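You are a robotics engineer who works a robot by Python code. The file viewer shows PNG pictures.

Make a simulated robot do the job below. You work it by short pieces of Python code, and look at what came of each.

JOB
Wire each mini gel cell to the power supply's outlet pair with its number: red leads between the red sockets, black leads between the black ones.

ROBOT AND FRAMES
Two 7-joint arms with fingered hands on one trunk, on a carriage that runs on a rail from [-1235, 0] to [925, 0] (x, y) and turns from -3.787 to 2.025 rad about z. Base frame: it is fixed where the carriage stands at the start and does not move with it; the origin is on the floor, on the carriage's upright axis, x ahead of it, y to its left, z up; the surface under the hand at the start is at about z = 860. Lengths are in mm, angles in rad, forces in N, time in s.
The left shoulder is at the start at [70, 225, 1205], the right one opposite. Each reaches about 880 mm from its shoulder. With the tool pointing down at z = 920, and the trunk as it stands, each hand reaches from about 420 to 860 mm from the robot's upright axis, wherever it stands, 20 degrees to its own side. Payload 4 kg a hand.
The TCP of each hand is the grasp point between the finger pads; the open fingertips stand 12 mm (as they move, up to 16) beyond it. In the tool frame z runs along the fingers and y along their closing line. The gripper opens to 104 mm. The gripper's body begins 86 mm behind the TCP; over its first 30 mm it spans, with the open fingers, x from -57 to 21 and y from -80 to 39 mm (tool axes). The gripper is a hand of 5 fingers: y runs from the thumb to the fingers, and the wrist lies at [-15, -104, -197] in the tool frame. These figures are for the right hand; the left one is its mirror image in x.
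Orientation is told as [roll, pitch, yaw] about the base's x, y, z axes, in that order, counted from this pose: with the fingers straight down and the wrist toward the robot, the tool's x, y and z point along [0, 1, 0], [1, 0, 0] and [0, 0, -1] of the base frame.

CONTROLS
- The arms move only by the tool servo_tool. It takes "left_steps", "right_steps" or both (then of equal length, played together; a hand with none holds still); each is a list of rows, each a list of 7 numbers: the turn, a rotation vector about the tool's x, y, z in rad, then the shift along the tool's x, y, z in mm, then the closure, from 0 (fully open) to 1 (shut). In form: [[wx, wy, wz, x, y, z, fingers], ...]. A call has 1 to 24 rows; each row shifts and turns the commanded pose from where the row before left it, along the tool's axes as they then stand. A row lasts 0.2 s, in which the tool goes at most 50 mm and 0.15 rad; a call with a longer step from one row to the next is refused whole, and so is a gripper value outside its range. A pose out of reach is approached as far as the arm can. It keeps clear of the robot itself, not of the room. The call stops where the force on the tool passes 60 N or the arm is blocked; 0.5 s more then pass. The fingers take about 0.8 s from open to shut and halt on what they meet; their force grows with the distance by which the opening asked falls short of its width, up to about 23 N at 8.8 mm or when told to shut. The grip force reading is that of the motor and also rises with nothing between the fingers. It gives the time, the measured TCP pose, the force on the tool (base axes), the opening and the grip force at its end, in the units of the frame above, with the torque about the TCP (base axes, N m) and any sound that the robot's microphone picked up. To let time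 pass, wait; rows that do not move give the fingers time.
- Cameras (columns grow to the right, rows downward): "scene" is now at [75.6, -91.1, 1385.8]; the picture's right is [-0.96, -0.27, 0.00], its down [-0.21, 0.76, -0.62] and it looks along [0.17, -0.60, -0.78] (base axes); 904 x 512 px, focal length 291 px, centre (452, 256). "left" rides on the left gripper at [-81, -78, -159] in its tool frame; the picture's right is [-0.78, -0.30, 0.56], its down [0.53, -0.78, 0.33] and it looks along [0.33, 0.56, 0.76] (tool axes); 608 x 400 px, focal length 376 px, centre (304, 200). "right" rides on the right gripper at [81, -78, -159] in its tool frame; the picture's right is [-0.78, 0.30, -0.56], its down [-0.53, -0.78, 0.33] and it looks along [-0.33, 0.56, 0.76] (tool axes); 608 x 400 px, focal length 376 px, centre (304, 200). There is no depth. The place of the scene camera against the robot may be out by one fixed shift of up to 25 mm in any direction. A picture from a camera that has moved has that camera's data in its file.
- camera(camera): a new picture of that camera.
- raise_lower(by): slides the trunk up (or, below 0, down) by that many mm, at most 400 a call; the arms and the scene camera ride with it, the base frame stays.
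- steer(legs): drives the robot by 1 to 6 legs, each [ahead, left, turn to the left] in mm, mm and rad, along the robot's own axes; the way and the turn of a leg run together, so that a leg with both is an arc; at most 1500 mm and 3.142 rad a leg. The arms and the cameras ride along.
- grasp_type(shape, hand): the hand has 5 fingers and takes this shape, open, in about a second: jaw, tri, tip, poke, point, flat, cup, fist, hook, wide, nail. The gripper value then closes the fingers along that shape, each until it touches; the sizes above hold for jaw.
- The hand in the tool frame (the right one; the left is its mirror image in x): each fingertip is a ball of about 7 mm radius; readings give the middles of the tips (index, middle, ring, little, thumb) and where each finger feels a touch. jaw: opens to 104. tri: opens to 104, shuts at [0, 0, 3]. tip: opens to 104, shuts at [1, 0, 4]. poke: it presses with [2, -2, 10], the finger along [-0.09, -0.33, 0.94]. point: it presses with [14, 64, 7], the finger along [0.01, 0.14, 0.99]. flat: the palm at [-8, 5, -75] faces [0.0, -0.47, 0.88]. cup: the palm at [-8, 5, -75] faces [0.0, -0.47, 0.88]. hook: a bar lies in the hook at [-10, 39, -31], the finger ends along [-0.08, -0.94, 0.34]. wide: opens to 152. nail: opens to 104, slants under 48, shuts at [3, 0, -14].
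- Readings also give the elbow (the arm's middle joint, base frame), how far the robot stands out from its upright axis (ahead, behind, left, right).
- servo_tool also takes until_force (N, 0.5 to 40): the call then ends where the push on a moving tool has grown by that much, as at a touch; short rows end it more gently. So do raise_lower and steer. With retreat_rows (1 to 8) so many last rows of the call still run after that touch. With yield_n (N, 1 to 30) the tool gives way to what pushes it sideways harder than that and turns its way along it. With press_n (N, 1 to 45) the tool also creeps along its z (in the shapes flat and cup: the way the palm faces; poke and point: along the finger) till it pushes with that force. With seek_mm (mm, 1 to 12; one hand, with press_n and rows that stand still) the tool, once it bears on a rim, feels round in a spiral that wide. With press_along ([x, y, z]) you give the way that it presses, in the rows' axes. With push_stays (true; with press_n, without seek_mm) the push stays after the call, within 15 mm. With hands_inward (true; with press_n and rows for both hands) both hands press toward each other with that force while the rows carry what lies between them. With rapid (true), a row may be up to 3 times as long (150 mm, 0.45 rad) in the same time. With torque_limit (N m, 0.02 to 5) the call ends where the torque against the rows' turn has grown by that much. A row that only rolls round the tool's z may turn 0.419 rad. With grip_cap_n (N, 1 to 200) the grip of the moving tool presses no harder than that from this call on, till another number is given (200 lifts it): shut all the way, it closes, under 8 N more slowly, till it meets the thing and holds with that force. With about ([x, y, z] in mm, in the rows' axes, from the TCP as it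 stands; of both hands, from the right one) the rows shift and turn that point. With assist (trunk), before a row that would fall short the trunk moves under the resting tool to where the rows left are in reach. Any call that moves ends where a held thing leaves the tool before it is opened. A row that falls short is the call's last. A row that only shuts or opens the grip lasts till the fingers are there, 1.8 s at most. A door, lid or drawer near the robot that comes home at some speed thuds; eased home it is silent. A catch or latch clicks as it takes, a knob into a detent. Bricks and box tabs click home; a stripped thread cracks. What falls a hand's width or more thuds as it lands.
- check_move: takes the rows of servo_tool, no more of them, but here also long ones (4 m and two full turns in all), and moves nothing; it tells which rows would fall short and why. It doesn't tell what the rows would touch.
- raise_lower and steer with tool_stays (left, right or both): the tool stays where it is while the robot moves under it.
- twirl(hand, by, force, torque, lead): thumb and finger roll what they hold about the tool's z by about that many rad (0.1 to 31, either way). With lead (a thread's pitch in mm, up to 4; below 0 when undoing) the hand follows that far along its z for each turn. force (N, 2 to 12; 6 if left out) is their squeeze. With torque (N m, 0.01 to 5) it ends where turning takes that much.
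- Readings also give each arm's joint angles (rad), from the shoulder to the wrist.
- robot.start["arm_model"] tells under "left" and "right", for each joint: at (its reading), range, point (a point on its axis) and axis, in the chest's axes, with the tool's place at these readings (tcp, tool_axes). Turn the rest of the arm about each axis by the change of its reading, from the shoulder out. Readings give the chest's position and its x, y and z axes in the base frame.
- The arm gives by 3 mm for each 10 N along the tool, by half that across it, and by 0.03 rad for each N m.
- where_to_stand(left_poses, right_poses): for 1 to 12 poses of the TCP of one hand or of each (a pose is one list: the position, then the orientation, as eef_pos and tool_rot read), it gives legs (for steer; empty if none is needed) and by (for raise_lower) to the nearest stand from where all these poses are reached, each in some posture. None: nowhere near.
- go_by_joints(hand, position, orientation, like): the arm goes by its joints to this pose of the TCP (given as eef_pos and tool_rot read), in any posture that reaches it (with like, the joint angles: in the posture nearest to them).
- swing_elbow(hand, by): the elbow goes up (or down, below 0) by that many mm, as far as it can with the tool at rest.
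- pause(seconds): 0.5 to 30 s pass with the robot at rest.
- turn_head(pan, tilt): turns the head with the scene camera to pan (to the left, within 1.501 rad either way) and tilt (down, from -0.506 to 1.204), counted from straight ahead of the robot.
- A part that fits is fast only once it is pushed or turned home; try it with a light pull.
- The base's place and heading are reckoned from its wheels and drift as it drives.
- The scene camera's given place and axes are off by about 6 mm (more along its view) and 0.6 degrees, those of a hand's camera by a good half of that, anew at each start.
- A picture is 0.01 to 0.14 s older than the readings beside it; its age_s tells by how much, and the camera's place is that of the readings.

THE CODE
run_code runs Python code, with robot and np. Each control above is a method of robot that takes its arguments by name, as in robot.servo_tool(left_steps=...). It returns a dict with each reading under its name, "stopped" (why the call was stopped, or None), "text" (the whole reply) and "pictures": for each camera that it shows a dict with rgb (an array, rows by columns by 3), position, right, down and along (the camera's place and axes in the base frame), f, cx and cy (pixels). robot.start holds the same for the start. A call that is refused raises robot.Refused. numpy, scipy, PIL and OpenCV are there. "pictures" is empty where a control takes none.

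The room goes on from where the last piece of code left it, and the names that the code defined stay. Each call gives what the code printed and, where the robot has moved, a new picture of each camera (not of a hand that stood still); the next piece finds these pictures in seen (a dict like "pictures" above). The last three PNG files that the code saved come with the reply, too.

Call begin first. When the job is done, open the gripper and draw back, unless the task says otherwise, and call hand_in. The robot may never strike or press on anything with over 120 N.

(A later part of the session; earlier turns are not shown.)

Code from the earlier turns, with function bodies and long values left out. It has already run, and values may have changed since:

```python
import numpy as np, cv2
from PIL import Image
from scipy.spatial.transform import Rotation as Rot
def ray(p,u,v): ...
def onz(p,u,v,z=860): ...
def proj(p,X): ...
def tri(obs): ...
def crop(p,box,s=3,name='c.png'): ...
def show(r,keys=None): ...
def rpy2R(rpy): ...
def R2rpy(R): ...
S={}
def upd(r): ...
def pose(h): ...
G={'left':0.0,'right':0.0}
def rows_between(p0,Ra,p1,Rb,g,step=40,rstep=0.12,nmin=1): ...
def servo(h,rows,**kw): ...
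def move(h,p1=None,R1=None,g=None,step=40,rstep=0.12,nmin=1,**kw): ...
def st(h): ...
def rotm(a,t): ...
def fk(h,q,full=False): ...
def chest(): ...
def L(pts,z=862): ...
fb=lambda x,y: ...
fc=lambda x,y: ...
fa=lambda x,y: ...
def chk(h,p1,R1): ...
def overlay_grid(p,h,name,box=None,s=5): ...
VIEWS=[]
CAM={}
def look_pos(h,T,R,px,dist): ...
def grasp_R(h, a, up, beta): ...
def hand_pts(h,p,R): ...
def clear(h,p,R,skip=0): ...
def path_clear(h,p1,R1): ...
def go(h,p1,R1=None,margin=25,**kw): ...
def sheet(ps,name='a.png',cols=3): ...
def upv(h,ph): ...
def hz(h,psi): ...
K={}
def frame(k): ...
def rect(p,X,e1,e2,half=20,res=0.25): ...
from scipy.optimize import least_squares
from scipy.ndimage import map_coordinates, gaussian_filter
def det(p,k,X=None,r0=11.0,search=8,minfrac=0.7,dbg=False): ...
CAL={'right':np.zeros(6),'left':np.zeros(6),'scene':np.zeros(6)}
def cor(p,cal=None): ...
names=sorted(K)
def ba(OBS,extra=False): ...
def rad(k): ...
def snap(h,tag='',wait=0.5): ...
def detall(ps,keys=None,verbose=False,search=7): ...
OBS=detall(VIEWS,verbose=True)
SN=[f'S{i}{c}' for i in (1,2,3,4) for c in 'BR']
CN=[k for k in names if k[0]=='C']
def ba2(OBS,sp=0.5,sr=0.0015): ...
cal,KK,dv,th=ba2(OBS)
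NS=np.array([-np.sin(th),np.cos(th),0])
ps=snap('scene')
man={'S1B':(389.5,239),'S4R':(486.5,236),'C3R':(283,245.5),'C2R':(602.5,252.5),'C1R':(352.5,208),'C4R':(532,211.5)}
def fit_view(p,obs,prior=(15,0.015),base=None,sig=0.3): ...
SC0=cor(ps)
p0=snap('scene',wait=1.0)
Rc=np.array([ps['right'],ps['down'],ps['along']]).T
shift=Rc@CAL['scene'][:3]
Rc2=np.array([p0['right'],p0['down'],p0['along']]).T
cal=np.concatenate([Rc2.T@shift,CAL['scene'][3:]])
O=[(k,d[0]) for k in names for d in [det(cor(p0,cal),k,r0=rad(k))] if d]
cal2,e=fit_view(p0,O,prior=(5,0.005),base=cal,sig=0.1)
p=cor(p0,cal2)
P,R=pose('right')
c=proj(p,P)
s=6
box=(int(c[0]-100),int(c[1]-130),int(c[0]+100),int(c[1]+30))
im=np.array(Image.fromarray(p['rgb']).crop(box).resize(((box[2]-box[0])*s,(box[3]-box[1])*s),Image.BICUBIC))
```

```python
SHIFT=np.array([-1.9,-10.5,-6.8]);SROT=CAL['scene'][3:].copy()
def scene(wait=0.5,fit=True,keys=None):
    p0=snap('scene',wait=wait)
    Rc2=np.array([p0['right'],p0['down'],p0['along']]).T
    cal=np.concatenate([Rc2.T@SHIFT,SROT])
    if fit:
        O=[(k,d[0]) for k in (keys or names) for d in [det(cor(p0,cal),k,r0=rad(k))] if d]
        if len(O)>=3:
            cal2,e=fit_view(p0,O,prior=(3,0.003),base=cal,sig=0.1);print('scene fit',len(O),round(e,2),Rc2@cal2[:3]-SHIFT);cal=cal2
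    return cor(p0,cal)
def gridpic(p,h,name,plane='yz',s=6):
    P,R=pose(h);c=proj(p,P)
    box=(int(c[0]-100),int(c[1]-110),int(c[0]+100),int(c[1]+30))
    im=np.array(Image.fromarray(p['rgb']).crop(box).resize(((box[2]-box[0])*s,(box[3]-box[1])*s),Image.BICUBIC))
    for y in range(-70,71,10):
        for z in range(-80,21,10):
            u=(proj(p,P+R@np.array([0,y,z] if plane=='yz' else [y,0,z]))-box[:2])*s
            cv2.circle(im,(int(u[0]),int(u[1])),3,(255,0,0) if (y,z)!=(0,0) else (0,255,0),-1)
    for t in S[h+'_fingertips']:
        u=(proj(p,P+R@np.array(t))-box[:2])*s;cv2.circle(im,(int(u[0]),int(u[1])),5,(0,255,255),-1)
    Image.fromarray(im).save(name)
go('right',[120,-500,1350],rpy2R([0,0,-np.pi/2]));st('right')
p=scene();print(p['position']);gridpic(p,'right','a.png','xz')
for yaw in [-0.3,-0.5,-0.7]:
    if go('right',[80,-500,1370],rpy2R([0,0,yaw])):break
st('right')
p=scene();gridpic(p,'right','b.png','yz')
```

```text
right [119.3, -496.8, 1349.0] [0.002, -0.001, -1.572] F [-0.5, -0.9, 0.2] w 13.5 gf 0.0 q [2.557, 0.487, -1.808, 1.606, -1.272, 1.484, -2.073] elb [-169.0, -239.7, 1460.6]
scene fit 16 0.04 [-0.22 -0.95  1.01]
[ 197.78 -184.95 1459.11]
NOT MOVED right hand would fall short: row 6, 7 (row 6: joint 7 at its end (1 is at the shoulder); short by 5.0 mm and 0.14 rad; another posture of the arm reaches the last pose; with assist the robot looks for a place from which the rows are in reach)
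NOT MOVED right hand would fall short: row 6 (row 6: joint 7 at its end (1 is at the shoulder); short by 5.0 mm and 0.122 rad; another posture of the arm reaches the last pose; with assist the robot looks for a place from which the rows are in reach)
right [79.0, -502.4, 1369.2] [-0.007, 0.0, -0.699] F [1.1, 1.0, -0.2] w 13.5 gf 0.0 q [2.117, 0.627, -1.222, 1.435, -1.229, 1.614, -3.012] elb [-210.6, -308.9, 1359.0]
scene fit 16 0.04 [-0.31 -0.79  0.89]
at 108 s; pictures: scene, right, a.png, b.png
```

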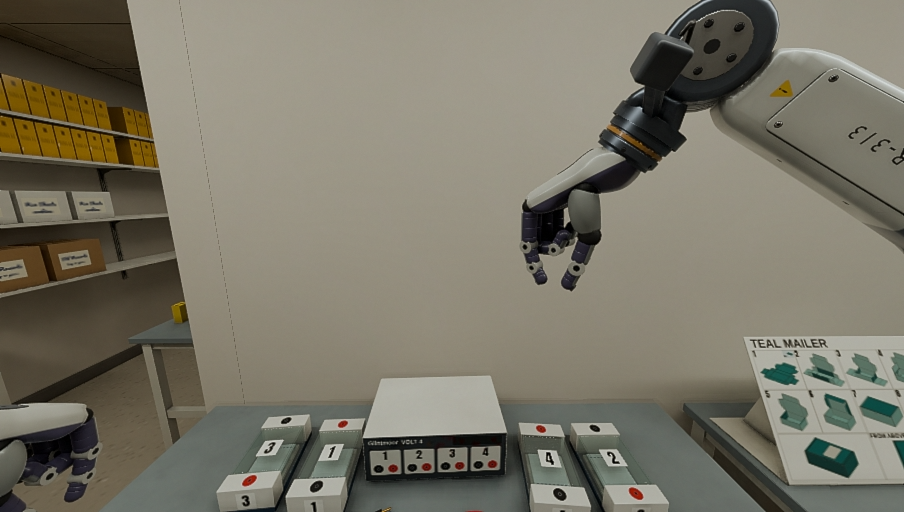

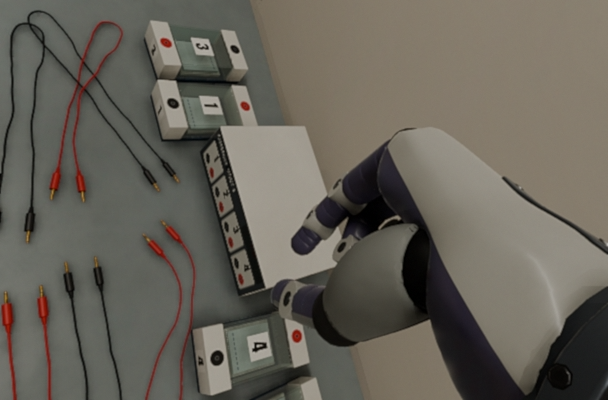

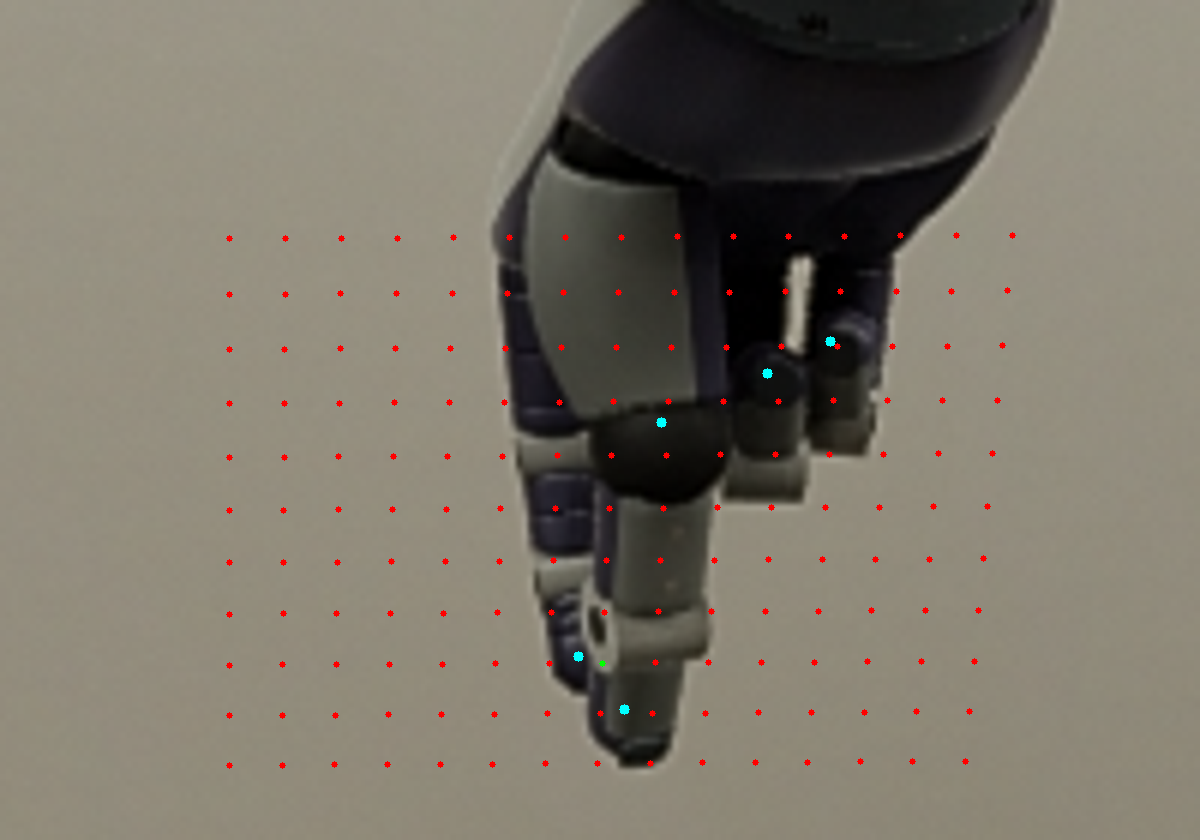

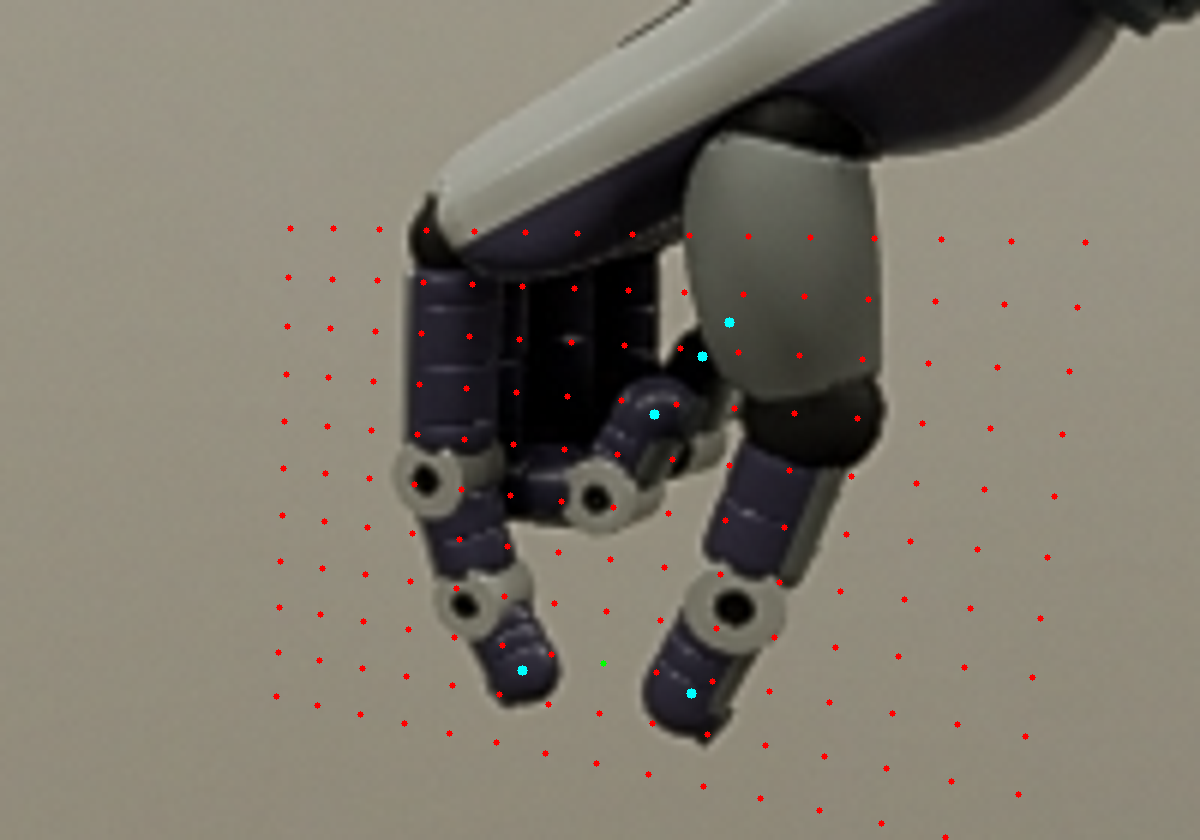

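```python
HS=np.array([[0,14,3,7],[0,-14,3,8],[3,24,-12,8],[7,31,-24,8],[9,37,-36,9],[12,38,-55,9],[13,36,-78,12],
 [0,-23,-14,10],[0,-28,-30,10],[0,-34,-48,13],[4,-32,-72,19],
 [-9,-3,-47,7],[-9,10,-31,8],[-8,36,-36,9],[-8,36,-60,10],[-26,-6,-55,7],[-27,8,-43,8],[-27,30,-46,9],[-27,32,-70,10],[-37,-7,-62,7],[-40,4,-51,7],[-45,20,-54,8],[-46,24,-76,10],
 [-30,15,-92,18],[0,20,-92,18],[-15,-15,-108,33],[-15,-45,-125,36],[-15,-70,-155,42],[-15,-104,-197,68],[50,-75,-158,12],[86,-86,-170,26]],float)
OB={}
def mkboxes():
    for n in '1234':
        a,b=K[f'C{n}B'],K[f'C{n}R'];u=(a-b);u/=np.linalg.norm(u)
        OB['c'+n]=(np.r_[((a+b)/2)[:2],890],np.array([np.cross(u,[0,0,1]),u,[0,0,1]]).T,np.array([51,96,30]))
    c=(K['S1B']+K['S4R'])/2-NS*100
    OB['supply']=(np.r_[c[:2],917],np.array([np.cross(NS,[0,0,1]),NS,[0,0,1]]).T,np.array([151,100,57]))
    OB['table']=(np.array([228,-610,430.]),np.eye(3),np.array([655,352,430]))
    OB['wall']=(np.array([0,-1965,1000.]),np.eye(3),np.array([3000,1000,1000]))
mkboxes()
def boxd(X,k):
    c,A,hs=OB[k];q=np.abs((X-c)@A)-hs
    return np.linalg.norm(np.maximum(q,0),axis=1)+np.minimum(q.max(1),0)
PLUGGED=[]
def clear(h,p,R,skip=0):
    X=hand_pts(h,np.array(p,float),R)[skip:];out={}
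    for k in OB:
        d=boxd(X,k)-HS[skip:,3];out[k]=(round(d.min()),int(d.argmin())+skip)
    for k in PLUGGED:
        n=frame(k)[2];t=np.clip((X-K[k])@n,0,36);d=np.linalg.norm(X-K[k]-t[:,None]*n,axis=1)-HS[skip:,3]-np.where(t<32,6.3,4)
        out['plug'+k]=(round(d.min()),int(d.argmin())+skip)
    o='left' if h=='right' else 'right'
    Y=hand_pts(o,*pose(o));d=np.linalg.norm(X[:,None]-Y[None],axis=2)-HS[skip:,3][:,None]-HS[:,3][None]
    out['other']=(round(d.min()),0)
    return out
def near(h,p,R,lim=25,skip=0): return {k:v for k,v in clear(h,p,R,skip).items() if v[0]<lim}
def drawboxes(p,s=2):
    im=np.array(Image.fromarray(p['rgb']).resize((p['rgb'].shape[1]*s,p['rgb'].shape[0]*s),Image.BICUBIC))
    for k in OB:
        if k in('wall','table'):continue
        c,A,hs=OB[k];cs=np.array([[i,j,l] for i in(-1,1) for j in(-1,1) for l in(-1,1)])
        X=c+(cs*hs)@A.T
        if ((X-p['position'])@p['along']).min()<20:continue
        U=proj(p,X)*s
        for a in range(8):
            for b in range(a):
                if np.abs(cs[a]-cs[b]).sum()==2: cv2.line(im,tuple(U[a].astype(int).tolist()),tuple(U[b].astype(int).tolist()),(0,255,0),1)
    return im
go('right',[0,-480,1250],rpy2R([0,0,-np.pi/2]))
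go('right',[-120,-480,1120],rpy2R([0,0,-np.pi/2]));st('right')
upd(robot.turn_head(pan=0,tilt=0.8))
go('left',[400,-560,1000],grasp_R('left',[-0.87,-0.5,0],[0,0,1],np.radians(15)));st('left')
pl=cor(snap('left'))
Image.fromarray(drawboxes(pl)).save('a.png');Image.fromarray(drawboxes(SC0,3)[400:900,700:2000]).save('b.png')
```

```text
right [-121.4, -480.5, 1116.5] [-0.002, -0.002, -1.572] F [-0.6, 0.6, 0.5] w 13.5 gf 0.1 q [1.868, 1.351, -1.515, 2.162, -1.792, 1.375, -2.318] elb [-352.0, -156.6, 1231.6]
left [400.7, -561.4, 1000.0] [-0.265, -0.002, -1.052] F [0.1, 0.3, 0.5] w 13.9 gf 0.0 q [1.794, 0.923, -1.899, 2.086, -2.232, 1.269, -1.204] elb [681.6, -290.2, 1249.0]
at 116 s; pictures: scene, right, left, a.png, b.png
```

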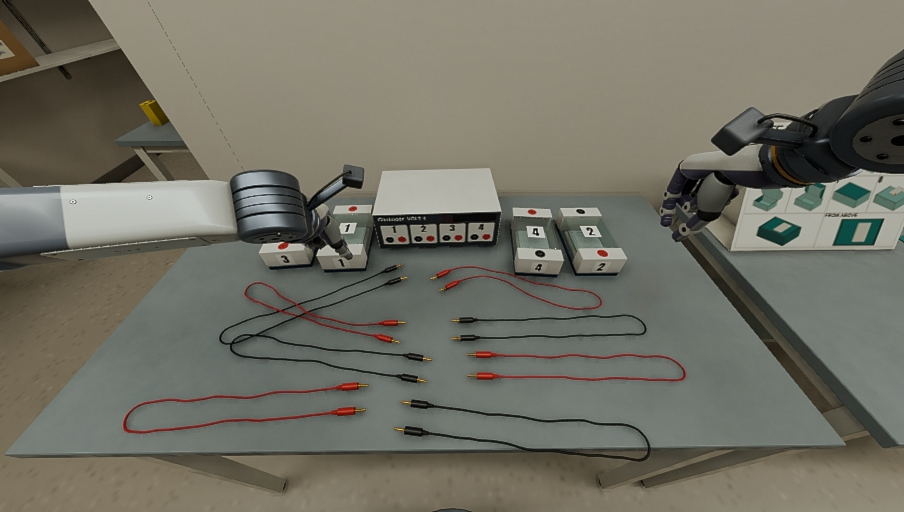

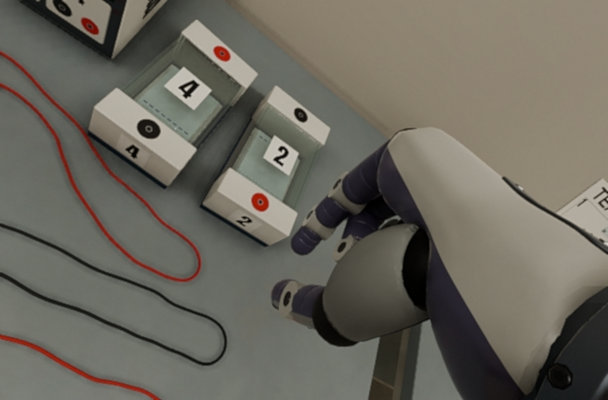

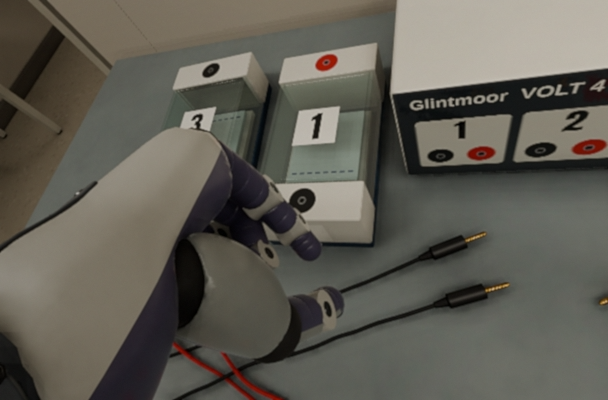

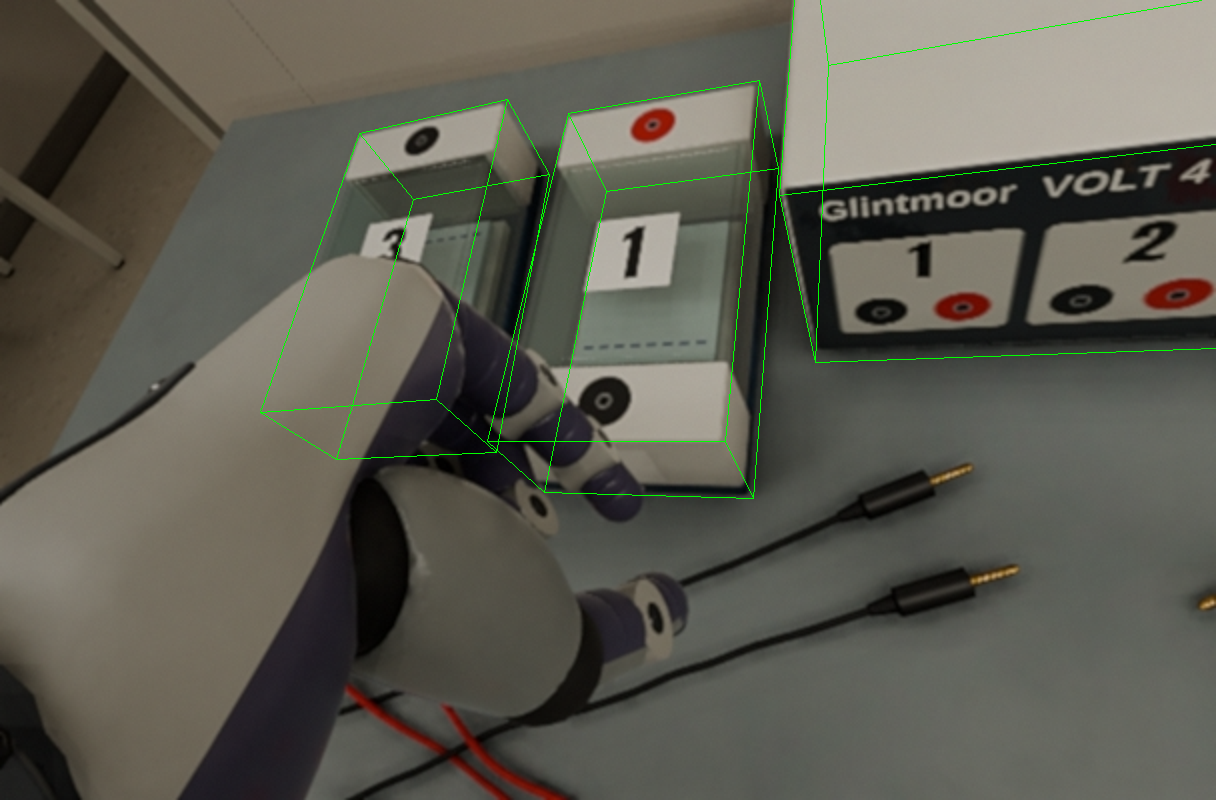

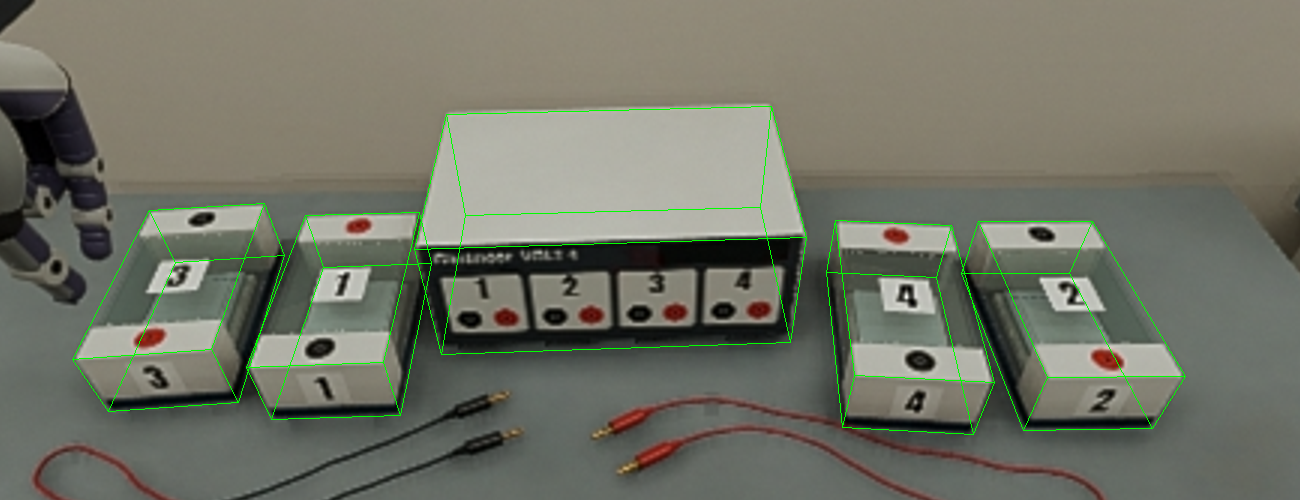

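```python
DIM=dict(rb=6.0,lb=28.0,lp=18.0,rp=2.0)
def feats(p,col):
    key='f'+col
    if key not in p:
        a=p['rgb'].astype(np.float32);R_,G_,B_=a[...,0],a[...,1],a[...,2]
        gold=(R_+G_)/2-B_
        if col=='R': body=R_-G_-0.5*np.maximum(G_-B_,0)
        else: body=-(R_+G_+B_)/3
        p[key]=(gaussian_filter(gold,0.4),gaussian_filter(body,0.4))
    return p[key]
def plug_edges(p,P,a,D,tb=None):
    v=P-p['position'];v/=np.linalg.norm(v);n=np.cross(a,v);n/=np.linalg.norm(n);m=np.cross(n,a)
    if m@v<0:m=-m      # m points away from the camera
    E=[]
    tb=np.arange(2.5,26,2.5) if tb is None else tb
    for s in(-1,1):
        for t in np.arange(3,15.1,2):E.append((0,P+a*t+s*n*D['rp'],s*n))
        for t in tb:E.append((1,P-a*t+s*n*D['rb'],s*n))
    up=a-v*(a@v);up/=np.linalg.norm(up)
    for _ in range(3):E.append((0,P+a*(D['lp']-D['rp'])+up*D['rp'],up))
    for s in(-1,1):
        for o in (0.6,0.75):
            w=np.sqrt(1-o*o);sg=1 if m@up>0 else -1
            E.append((1,P+D['rb']*(s*o*n+sg*w*m),up))
            if max(tb)>24 and o>0.7:E.append((1,P-a*D['lb']+D['rb']*(s*0.8*n-sg*0.6*m),-up))
    return np.array([e[0] for e in E]),np.array([e[1] for e in E]),np.array([e[2] for e in E])
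def find_edges(p,col,P,a,D,rng,tb=None):
    kind,X,N=plug_edges(p,P,a,D,tb);U=proj(p,X);d=proj(p,X+N*0.5)-U;d/=np.linalg.norm(d,axis=1)[:,None]
    F=feats(p,col);s=np.arange(-rng-1.5,rng+1.51,0.25);T=np.zeros_like(U);W=np.zeros(len(U))
    H_,W_=F[0].shape
    for i in range(len(U)):
        q=U[i]+s[:,None]*d[i]-0.5;tt=np.array([-d[i,1],d[i,0]])
        if q.min()<1 or q[:,0].max()>W_-2 or q[:,1].max()>H_-2:continue
        offs=(-.7,0,.7) if abs(N[i]@a)<0.3 else (0,)
        pr=np.mean([map_coordinates(F[kind[i]],[q[:,1]+o*tt[1],q[:,0]+o*tt[0]],order=1) for o in offs],0)
        g=np.zeros_like(pr);g[3:-3]=pr[:-6]-pr[6:];g[np.abs(s)>rng]=0
        j=g.argmax()
        if g[j]<7 or abs(s[j])>=rng-0.01:continue
        w=np.clip(g-0.6*g[j],0,None)*(np.abs(s-s[j])<1.6);T[i]=U[i]+d[i]*(w@s)/w.sum();W[i]=min(1,g[j]/20)
    return T,d,W
def fit_plug(views,col,P,a,prior=None,free=False,tbs=None,rngs=(5,3,2,2),verbose=True):
    P=np.array(P,float);a=np.array(a,float);a/=np.linalg.norm(a);D=dict(DIM)
    tbs=tbs or [None]*len(views)
    for rng in rngs:
        M=[find_edges(p,col,P,a,D,rng,tb) for p,tb in zip(views,tbs)]
        b1=np.cross(a,[0.1,0.2,1]);b1/=np.linalg.norm(b1);b2=np.cross(a,b1)
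        def un(x):
            aa=a+x[3]*b1+x[4]*b2;DD=dict(D)
            if free:DD.update(rb=D['rb']+x[5],lp=D['lp']+x[6],lb=D['lb']+x[7],rp=D['rp']+x[8])
            return P+x[:3],aa/np.linalg.norm(aa),DD
        def res(x):
            PP,aa,DD=un(x);out=[]
            for p,tb,(T,d,W) in zip(views,tbs,M):
                out.append(((proj(p,plug_edges(p,PP,aa,DD,tb)[1])-T)*d).sum(1)*W/0.4)
            out.append(x[:3]/20);out.append(x[3:5]/0.5);out.append(x[5:]/3)
            if prior:out.append(prior(PP,aa))
            return np.concatenate(out)
        f=least_squares(res,np.zeros(9 if free else 5),loss='soft_l1',f_scale=1);P,a,D=un(f.x)
    n=sum(len(m[2]) for m in M);ok=np.concatenate([m[2] for m in M])>0
    if verbose:print('plug',P,a,'edges',ok.sum(),'/',n,'med',round(np.median(np.abs(f.fun[:n][ok]))*.4,2),'px',({k:round(v,2) for k,v in D.items()} if free else ''))
    return P,a
def plug_pic(p,P,a,half=45,s=6,extra=None):
    c=proj(p,P-a*5);box=(int(c[0]-half),int(c[1]-half),int(c[0]+half),int(c[1]+half))
    im=np.array(Image.fromarray(p['rgb']).crop(box).resize((2*half*s,2*half*s),Image.BICUBIC))
    for u in (proj(p,plug_edges(p,P,a,DIM)[1])-box[:2])*s: cv2.circle(im,(int(u[0]),int(u[1])),2,(0,255,0),-1)
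    for X in (extra or []):
        u=(proj(p,X)-box[:2])*s;cv2.drawMarker(im,(int(u[0]),int(u[1])),(0,255,255),cv2.MARKER_CROSS,12,1)
    return im
ZT=866.0
ontable=lambda P,a:np.array([(P[2]-ZT)/0.3,a[2]/0.01])
loose=lambda P,a:np.array([(P[2]-ZT)/10,a[2]/0.2])
def init2(p,tip,rear,z=None):
    z=ZT if z is None else z
    T=onz(p,*tip,z);Q=onz(p,*rear,z);a=(T-Q)/np.linalg.norm(T-Q);return T-a*DIM['lp'],a
ims=[]
PL={}
for nm,tip,rear in [('a',(486,233.5),(430,253)),('b',(509,284.5),(446,300))]:
    P,a=init2(pl,tip,rear)
    P,a=fit_plug([pl],'B',P,a,ontable,free=True);PL[nm]=(P,a)
    vv=[pl]+[cor(VIEWS[i]) for i in (1,3,12,16)]
    P2,a2=fit_plug(vv,'B',P,a,loose,free=True)
    ims+=[plug_pic(v,P2,a2) for v in vv[:3]]
sheet(ims)
```

```text
plug [ 330.38 -634.86  866.  ] [-0.89 -0.45  0.  ] edges 43 / 43 med 0.04 px {'rb': np.float64(5.66), 'lb': np.float64(27.23), 'lp': np.float64(17.78), 'rp': np.float64(1.48)}
plug [ 329.55 -634.52  866.83] [-0.9  -0.43  0.07] edges 188 / 215 med 0.37 px {'rb': np.float64(5.59), 'lb': np.float64(27.06), 'lp': np.float64(17.4), 'rp': np.float64(1.77)}
plug [ 316.19 -596.14  866.  ] [-0.92 -0.39  0.  ] edges 43 / 43 med 0.05 px {'rb': np.float64(5.69), 'lb': np.float64(27.21), 'lp': np.float64(18.02), 'rp': np.float64(1.43)}
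plug [ 315.69 -595.82  866.75] [-0.93 -0.37  0.05] edges 175 / 215 med 0.38 px {'rb': np.float64(5.61), 'lb': np.float64(25.89), 'lp': np.float64(17.58), 'rp': np.float64(1.63)}
at 116 s; pictures: a.png
```

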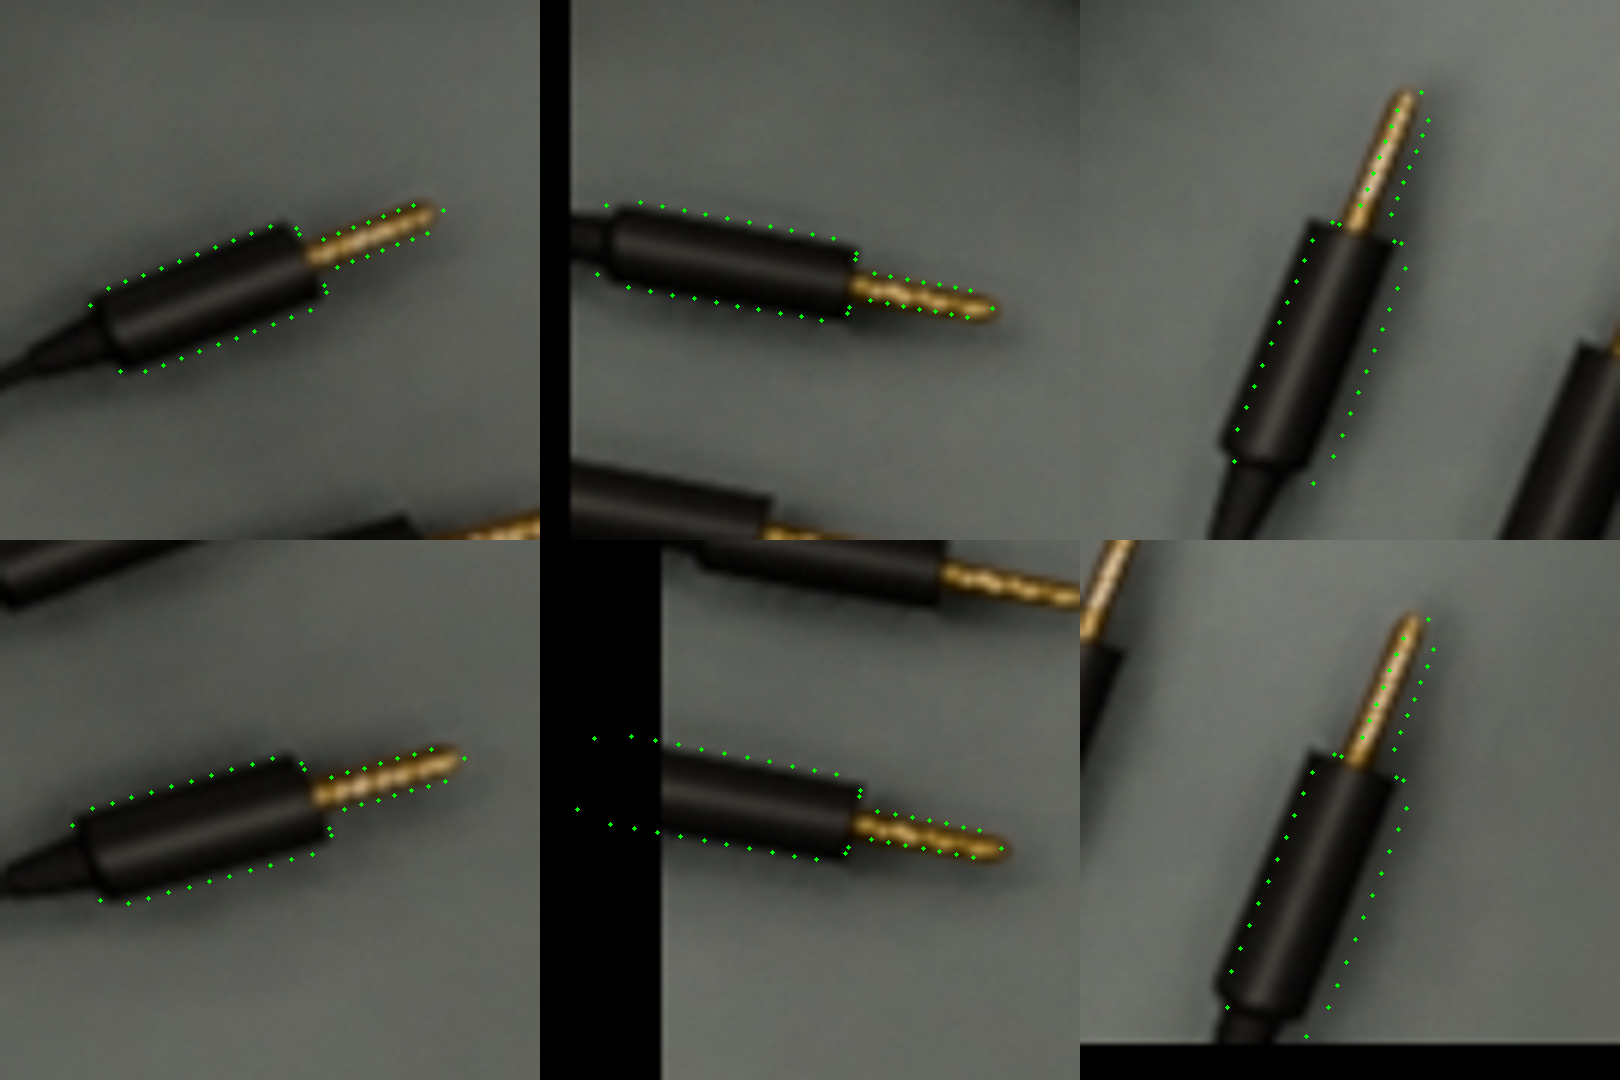

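```python
DIM.update(rb=5.6,lb=27.1,lp=17.9,rp=1.55)
def refine(p,prior=(0.55,0.0013),verbose=True,keys=None):
    p=VIEWS[p['id']]
    O=[(k,d[0]) for k in (keys or names) if k not in PLUGGED for d in [det(cor(p),k,r0=rad(k),search=4)] if d]
    if not O:
        if verbose:print('no landmarks')
        return cor(p)
    cal,e=fit_view(p,O,prior=prior,sig=0.15)
    if verbose:print('view',p['id'],[k for k,_ in O],'d',(cal-CAL[p['h']])*[1,1,1,1000,1000,1000],round(e,2))
    return cor(p,cal)
vv=[refine(VIEWS[i]) for i in (pl['id'],1,3,12,16)]
for nm in 'ab':
    PL[nm]=fit_plug(vv,'B',*PL[nm],loose,free=True)
for h in ['right','left']:
    rel=[];rr=[]
    for p in VIEWS:
        if p['h']==h:
            P0=np.array(p['S'][h+'_eef_pos']);Rr=rpy2R(p['S'][h+'_tool_rot'])
            rel.append(Rr.T@(p['position']-P0));rr.append(Rr.T@np.array([p['right'],p['down'],p['along']]).T)
    rel=np.array(rel);Rm=Rot.from_matrix(np.array(rr)).mean()
    print(h,rel.mean(0),rel.std(0),(Rm.inv()*Rot.from_matrix(np.array(rr))).as_rotvec().std(0)*1000);print(rel)
    CAM[h]=(rel.mean(0),Rm.as_matrix())
TIPC=np.array([0,0,3.3])
def pick_pose(h,P,a,beta,back=14.5,ztip=867.3):
    a=np.array([a[0],a[1],0]);a/=np.linalg.norm(a)
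    R=grasp_R(h,a,[0,0,1],np.radians(beta));c=P-a*back;c=np.array([c[0],c[1],ztip])
    return c-R@TIPC,R
for nm in 'ab':
  for b in (20,30,40,45):
    p1,R1=pick_pose('left',*PL[nm],b);print(nm,b,p1,near('left',p1,R1,skip=2),chk('left',p1,R1)[:60])
```

```text
view 23 ['C1B', 'C1R', 'C3B', 'S1B', 'S1R', 'S2B', 'S2R'] d [ 0.79 -0.    0.38  0.72  0.41  0.72] 0.06
view 1 ['S1B', 'S1R', 'S2B', 'S2R', 'S3B', 'S3R', 'S4B', 'S4R'] d [-0.06 -0.39  0.28  0.68  0.56 -0.54] 0.06
view 3 ['C4B', 'S1B', 'S1R', 'S2B', 'S2R', 'S3B', 'S3R', 'S4B', 'S4R'] d [ 0.93  0.24  0.36  0.21  2.31 -0.32] 0.05
view 12 ['S1B', 'S1R', 'S2B', 'S2R', 'S3B', 'S3R', 'S4B', 'S4R'] d [-0.03  0.34  0.14 -0.37 -0.09  1.02] 0.05
view 16 ['C1B', 'C1R', 'C3B', 'S1B', 'S1R', 'S2B', 'S2R'] d [-0.14  0.22  0.45 -0.56 -1.17 -0.15] 0.04
plug [ 329.65 -635.13  865.85] [-0.89 -0.45  0.  ] edges 215 / 215 med 0.09 px {'rb': np.float64(5.62), 'lb': np.float64(27.22), 'lp': np.float64(17.55), 'rp': np.float64(1.57)}
plug [ 315.57 -596.42  865.8 ] [-0.92 -0.39 -0.01] edges 207 / 215 med 0.11 px {'rb': np.float64(5.63), 'lb': np.float64(27.11), 'lp': np.float64(17.82), 'rp': np.float64(1.51)}
right [  80.83  -78.38 -157.97] [0.78 0.71 0.96] [1.19 1.49 1.75]
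[[  81.36  -78.91 -157.13]
 [  79.75  -79.22 -157.32]
 [  81.52  -78.3  -157.66]
 [  81.39  -78.44 -157.88]
 [  80.84  -77.93 -156.73]
 [  81.3   -77.33 -158.2 ]
 [  79.13  -77.47 -158.16]
 [  81.65  -79.5  -160.44]
 [  80.46  -77.82 -158.38]
 [  80.93  -78.9  -157.78]]
left [ -81.23  -77.97 -157.95] [0.82 0.57 0.64] [1.19 1.27 1.13]
[[ -81.31  -78.1  -159.05]
 [ -79.83  -77.9  -157.37]
 [ -81.73  -78.46 -157.6 ]
 [ -81.79  -77.42 -157.96]
 [ -81.98  -78.03 -156.9 ]
 [ -80.16  -76.66 -158.67]
 [ -81.51  -78.72 -157.88]
 [ -82.29  -78.19 -158.54]
 [ -80.49  -78.24 -157.62]]
a 20 [ 343.59 -628.07  870.4 ] {'c1': (-3, 18), 'table': (14, 7)} every row is in reach
left fingertips at the last pose, as n
a 30 [ 344.06 -627.83  870.16] {'c1': (-13, 18), 'table': (12, 7)} every row is in reach
left fingertips at the last pose, as n
a 40 [ 344.48 -627.62  869.83] {'c1': (-12, 18), 'table': (11, 7)} every row is in reach
left fingertips at the last pose, as n
a 45 [ 344.67 -627.52  869.63] {'c1': (-12, 14), 'table': (8, 21)} every row is in reach
left fingertips at the last pose, as n
b 20 [ 329.94 -590.28  870.4 ] {'c1': (19, 18), 'table': (14, 7)} every row is in reach
left fingertips at the last pose, as n
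b 30 [ 330.42 -590.08  870.16] {'c1': (18, 14), 'table': (12, 7)} every row is in reach
left fingertips at the last pose, as n
b 40 [ 330.86 -589.89  869.83] {'c1': (15, 14), 'table': (11, 7)} every row is in reach
left fingertips at the last pose, as n
b 45 [ 331.05 -589.81  869.63] {'c1': (14, 14), 'table': (8, 21)} every row is in reach
left fingertips at the last pose, as n
at 116 s; pictures: scene
```

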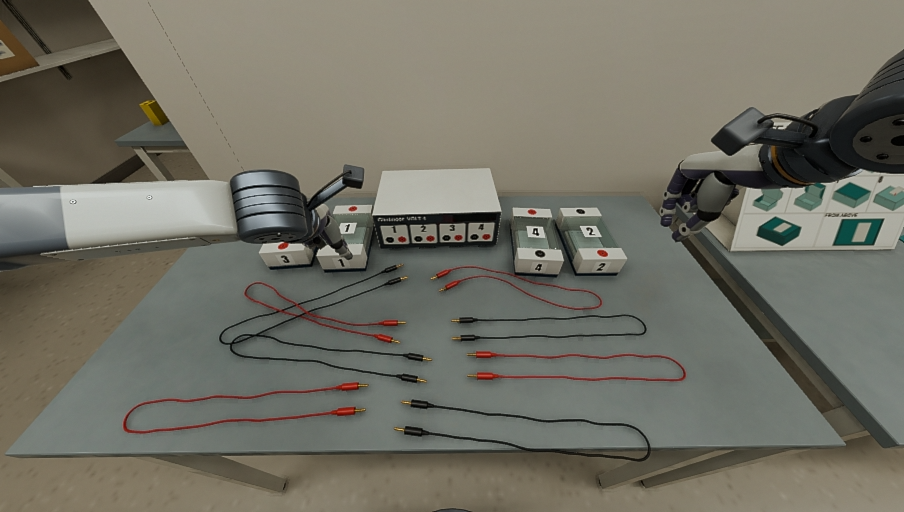

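```python
ZT=865.8
def goto(h,p1,R1,tol=0.7,**kw):
    p1=np.array(p1,float)
    r=go(h,p1,R1,**kw)
    if r is None or r['stopped']:return r
    for i in range(2):
        upd(robot.pause(seconds=0.5));p,R=pose(h)
        if np.linalg.norm(p-p1)<tol*1.5 and np.linalg.norm(Rot.from_matrix(R.T@R1).as_rotvec())<0.008:break
        r=move(h,p1,R1)
    return r
def grip(h,g,n=1,**kw):
    G[h]=g;return servo(h,[[0,0,0,0,0,0,g]]*n,**kw)
for b in (0,5,10):
    p1,R1=pick_pose('left',*PL['a'],b);print(b,near('left',p1,R1,skip=2))
grip('left',0.76)
p1,R1=pick_pose('left',*PL['a'],3)
go('left',p1+[0,0,80],R1,margin=10)
goto('left',p1+[0,0,18],R1,margin=5);st('left');print(S['left_fingertips'])
pl=refine(snap('left'))
def tipsw(h): 
    P,R=pose(h);return [P+R@np.array(S[h+'_fingertips'][i]) for i in (0,4)]
P,a=fit_plug([pl],'B',*PL['a'],ontable)
Image.fromarray(plug_pic(pl,P,a,half=80,s=5,extra=tipsw('left'))).save('a.png')
```

```text
0 {'c1': (2, 21), 'supply': (17, 6), 'table': (15, 2)}
5 {'c1': (-3, 21), 'supply': (20, 6), 'table': (15, 7)}
10 {'c1': (-4, 21), 'supply': (23, 5), 'table': (14, 7)}
left [343.2, -629.3, 888.4] [-0.059, -0.004, -1.109] F [0.7, 0.2, -0.5] w 22.1 gf 0.1 q [1.609, 0.524, -1.984, 1.646, -2.267, 1.222, -1.274] elb [575.7, -377.9, 1208.7]
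[[-0.1, 19.4, 3.7], [9.7, -3.0, -47.4], [24.4, -6.5, -54.9], [35.4, -7.1, -61.9], [0.2, -19.8, 3.4]]
view 24 ['C3B', 'S1B', 'S1R', 'S2B', 'S2R'] d [ 0.78  0.91  0.68  0.16 -1.    0.59] 0.07
plug [ 329.7  -635.33  865.72] [-0.89 -0.45  0.01] edges 39 / 43 med 0.24 px
at 121 s; pictures: scene, left, a.png
```

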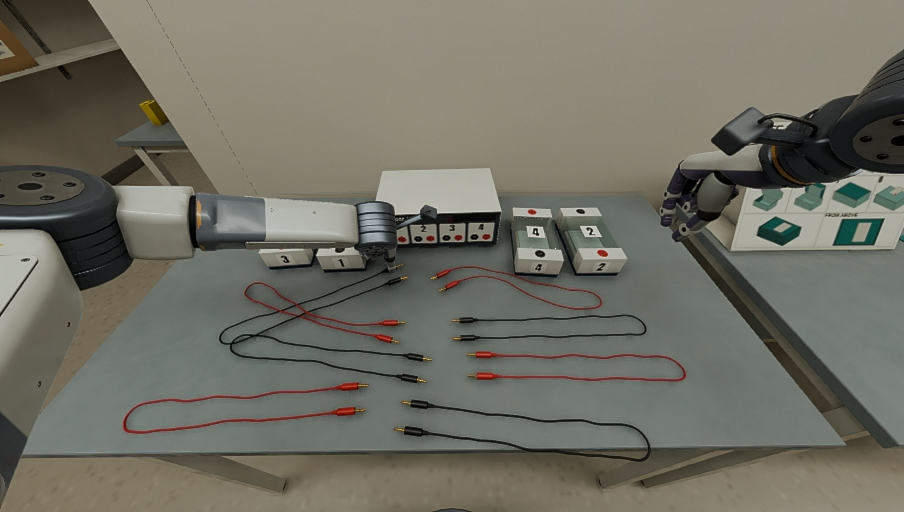

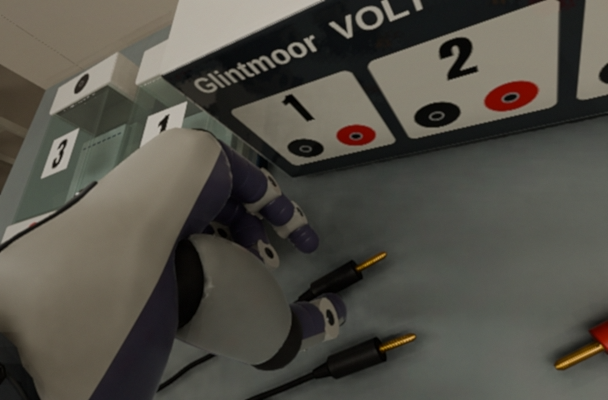

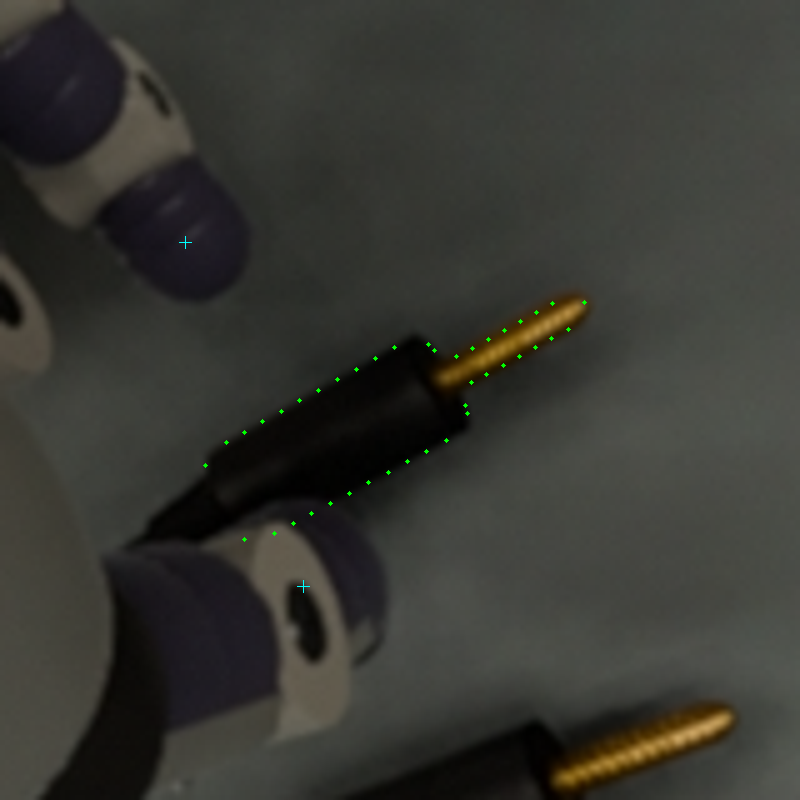

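```python
p1,R1=pick_pose('left',*PL['a'],-6,back=12);print(near('left',p1,R1,skip=2))
goto('left',p1+[0,0,15],R1,margin=5)
goto('left',p1+[0,0,3],R1,margin=1);st('left')
def press(h,d,n,rows=3,**kw):
    R=pose(h)[1];d=np.array(d,float);d/=np.linalg.norm(d)
    return servo(h,[[0,0,0,0,0,0,G[h]]]*rows,press_n=n,press_along=[float(x) for x in R.T@d],**kw)
r=press('left',[0,0,-1],2);print(r['text']);print(tipsw('left'))
```

```text
{'c1': (11, 21), 'supply': (12, 6), 'table': (14, 2)}
left [341.6, -630.5, 873.2] [0.105, -0.001, -1.102] F [1.0, 0.6, 1.0] w 24.5 gf 0.1 q [1.595, 0.403, -2.014, 1.52, -2.194, 1.316, -1.363] elb [540.9, -391.1, 1205.1]
time_s: 128.1
left_eef_pos: [339.9, -630.0, 872.6]
left_tool_rot: [0.105, -0.001, -1.103]
left_wrist_force: [-0.6, 0.3, 2.7]
left_mean force: [0.13, 0.12, 0.97]
left_ft_torque: [-0.03, -0.02, 0.05]
left_gripper_width: 24.9
left_finger_force: 0.0
left_shape: tip
left_fingertips: [[0.3, 20.4, 3.8], [9.7, -3.0, -47.4], [24.4, -6.5, -54.9], [35.4, -7.1, -61.9], [0.6, -20.1, 3.0]]
left_touch: [[-3.2, 21.8, 12.1], -, -, -, [-4.2, -24.8, 12.0]]
left_joint angles: [1.593, 0.401, -2.014, 1.518, -2.194, 1.316, -1.363]
left_elbow: [536.3, -395.8, 1201.6]
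right_eef_pos: [-121.7, -479.9, 1118.3]
right_tool_rot: [-0.002, -0.002, -1.574]
right_wrist_force: [0.1, 0.5, 0.0]
right_mean force: [-0.5, 0.07, -0.09]
right_ft_torque: [0.01, 0.01, 0.0]
right_gripper_width: 13.5
right_finger_force: 0.1
right_shape: tip
right_fingertips: [[0.9, 15.2, 3.9], [-7.9, -3.6, -46.8], [-25.8, -5.8, -56.2], [-36.1, -7.2, -62.1], [-0.3, -16.4, 2.9]]
right_joint angles: [1.868, 1.351, -1.515, 2.162, -1.794, 1.375, -2.318]
right_elbow: [-349.2, -155.6, 1232.5]
left joints allow a turn about the tool's z of: [1.222, -1.571]
trunk travel left (down, up): [-700.0, 240.0]
robot x, y, heading: [201.3, 0.9, -1.572]
stands out: [676.0, 228.0, 945.0, 1658.0]
chest position: [202.3, 0.9, 1204.1]
chest axes: [[-0.0087, -1.0, 0.0003], [1.0, -0.0087, 0.0], [0.0, 0.0003, 1.0]]
head pan, tilt: [-0.002, 0.799]
[array([ 349.72, -647.9 ,  868.87]), array([ 331.65, -611.65,  869.66])]
at 128 s; pictures: scene, left
```

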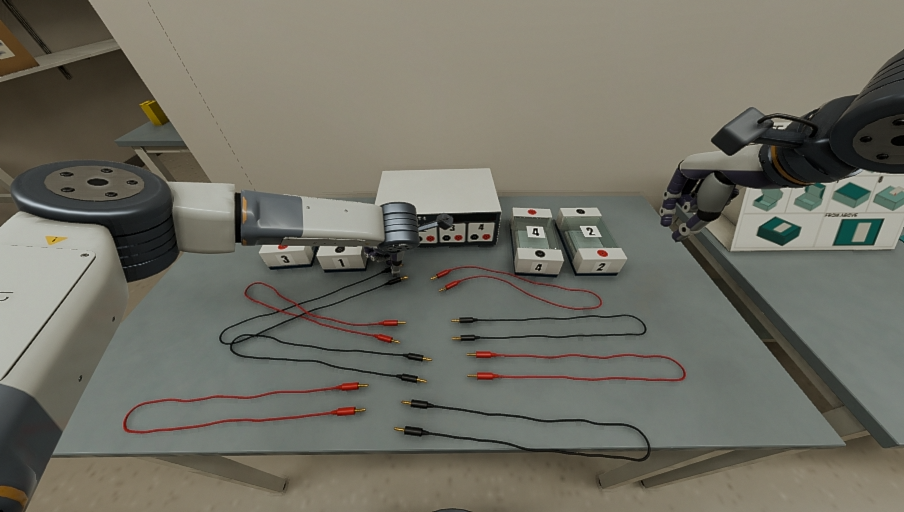

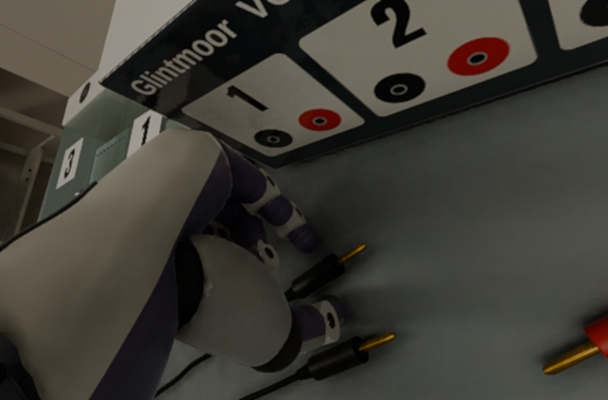

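```python
def rep(h):
    print(h,'p',S[h+'_eef_pos'],'F',S[h+'_wrist_force'],'w',S[h+'_gripper_width'],'gf',S[h+'_finger_force'],'tips',S[h+'_fingertips'][0],S[h+'_fingertips'][4],'touch',S.get(h+'_touch'))
def upd(r):
    if 'left_eef_pos' in r:
        for k in [k for k in S if k.endswith('_touch') or 'mean force' in k or 'sound' in k]:S.pop(k)
    for k,v in r.items():
        if k not in('pictures','text'): S[k]=v
    for l in r['text'].split('\n'):
        if 'sound' in l or 'heard' in l or 'microphone' in l: print('SOUND',l)
    return r
G['left']=1.0
r=press('left',[0,0,-1],1.5,rows=4,grip_cap_n=8);rep('left')
r=grip('left',1.0,2,grip_cap_n=200);rep('left')
P0,R0_=pose('left')
move('left',P0+[0,0,15],step=5);upd(robot.pause(seconds=0.5));rep('left')
pl=refine(snap('left'))
crop(pl,(240,200,420,360),6,'a.png')
```

```text
left p [340.4, -629.9, 872.4] F [-0.4, 0.2, 1.7] w 4.7 gf 7.9 tips [-1.6, 8.4, 3.6] [-0.5, -11.0, 2.6] touch [[-1.0, 4.3, 5.1], None, None, None, [-0.7, -6.1, 5.3]]
left p [340.1, -630.2, 872.7] F [0.2, -1.4, 1.1] w 3.4 gf 22.3 tips [-1.0, 8.4, 4.0] [0.5, -9.8, 2.9] touch [[0.0, 4.7, 5.6], None, None, None, [-0.1, -5.9, 4.2]]
left p [339.8, -631.1, 888.2] F [-0.4, 0.2, 0.4] w 3.4 gf 23.5 tips [-1.0, 8.4, 4.0] [0.5, -9.8, 2.9] touch [[-1.2, 5.2, 5.3], None, None, None, [0.2, -6.0, 3.7]]
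view 25 ['C3B', 'S1B', 'S1R', 'S2B', 'S2R'] d [ 0.27  1.14  1.06  0.57 -2.35  0.6 ] 0.09
at 133 s; pictures: scene, left, a.png
```

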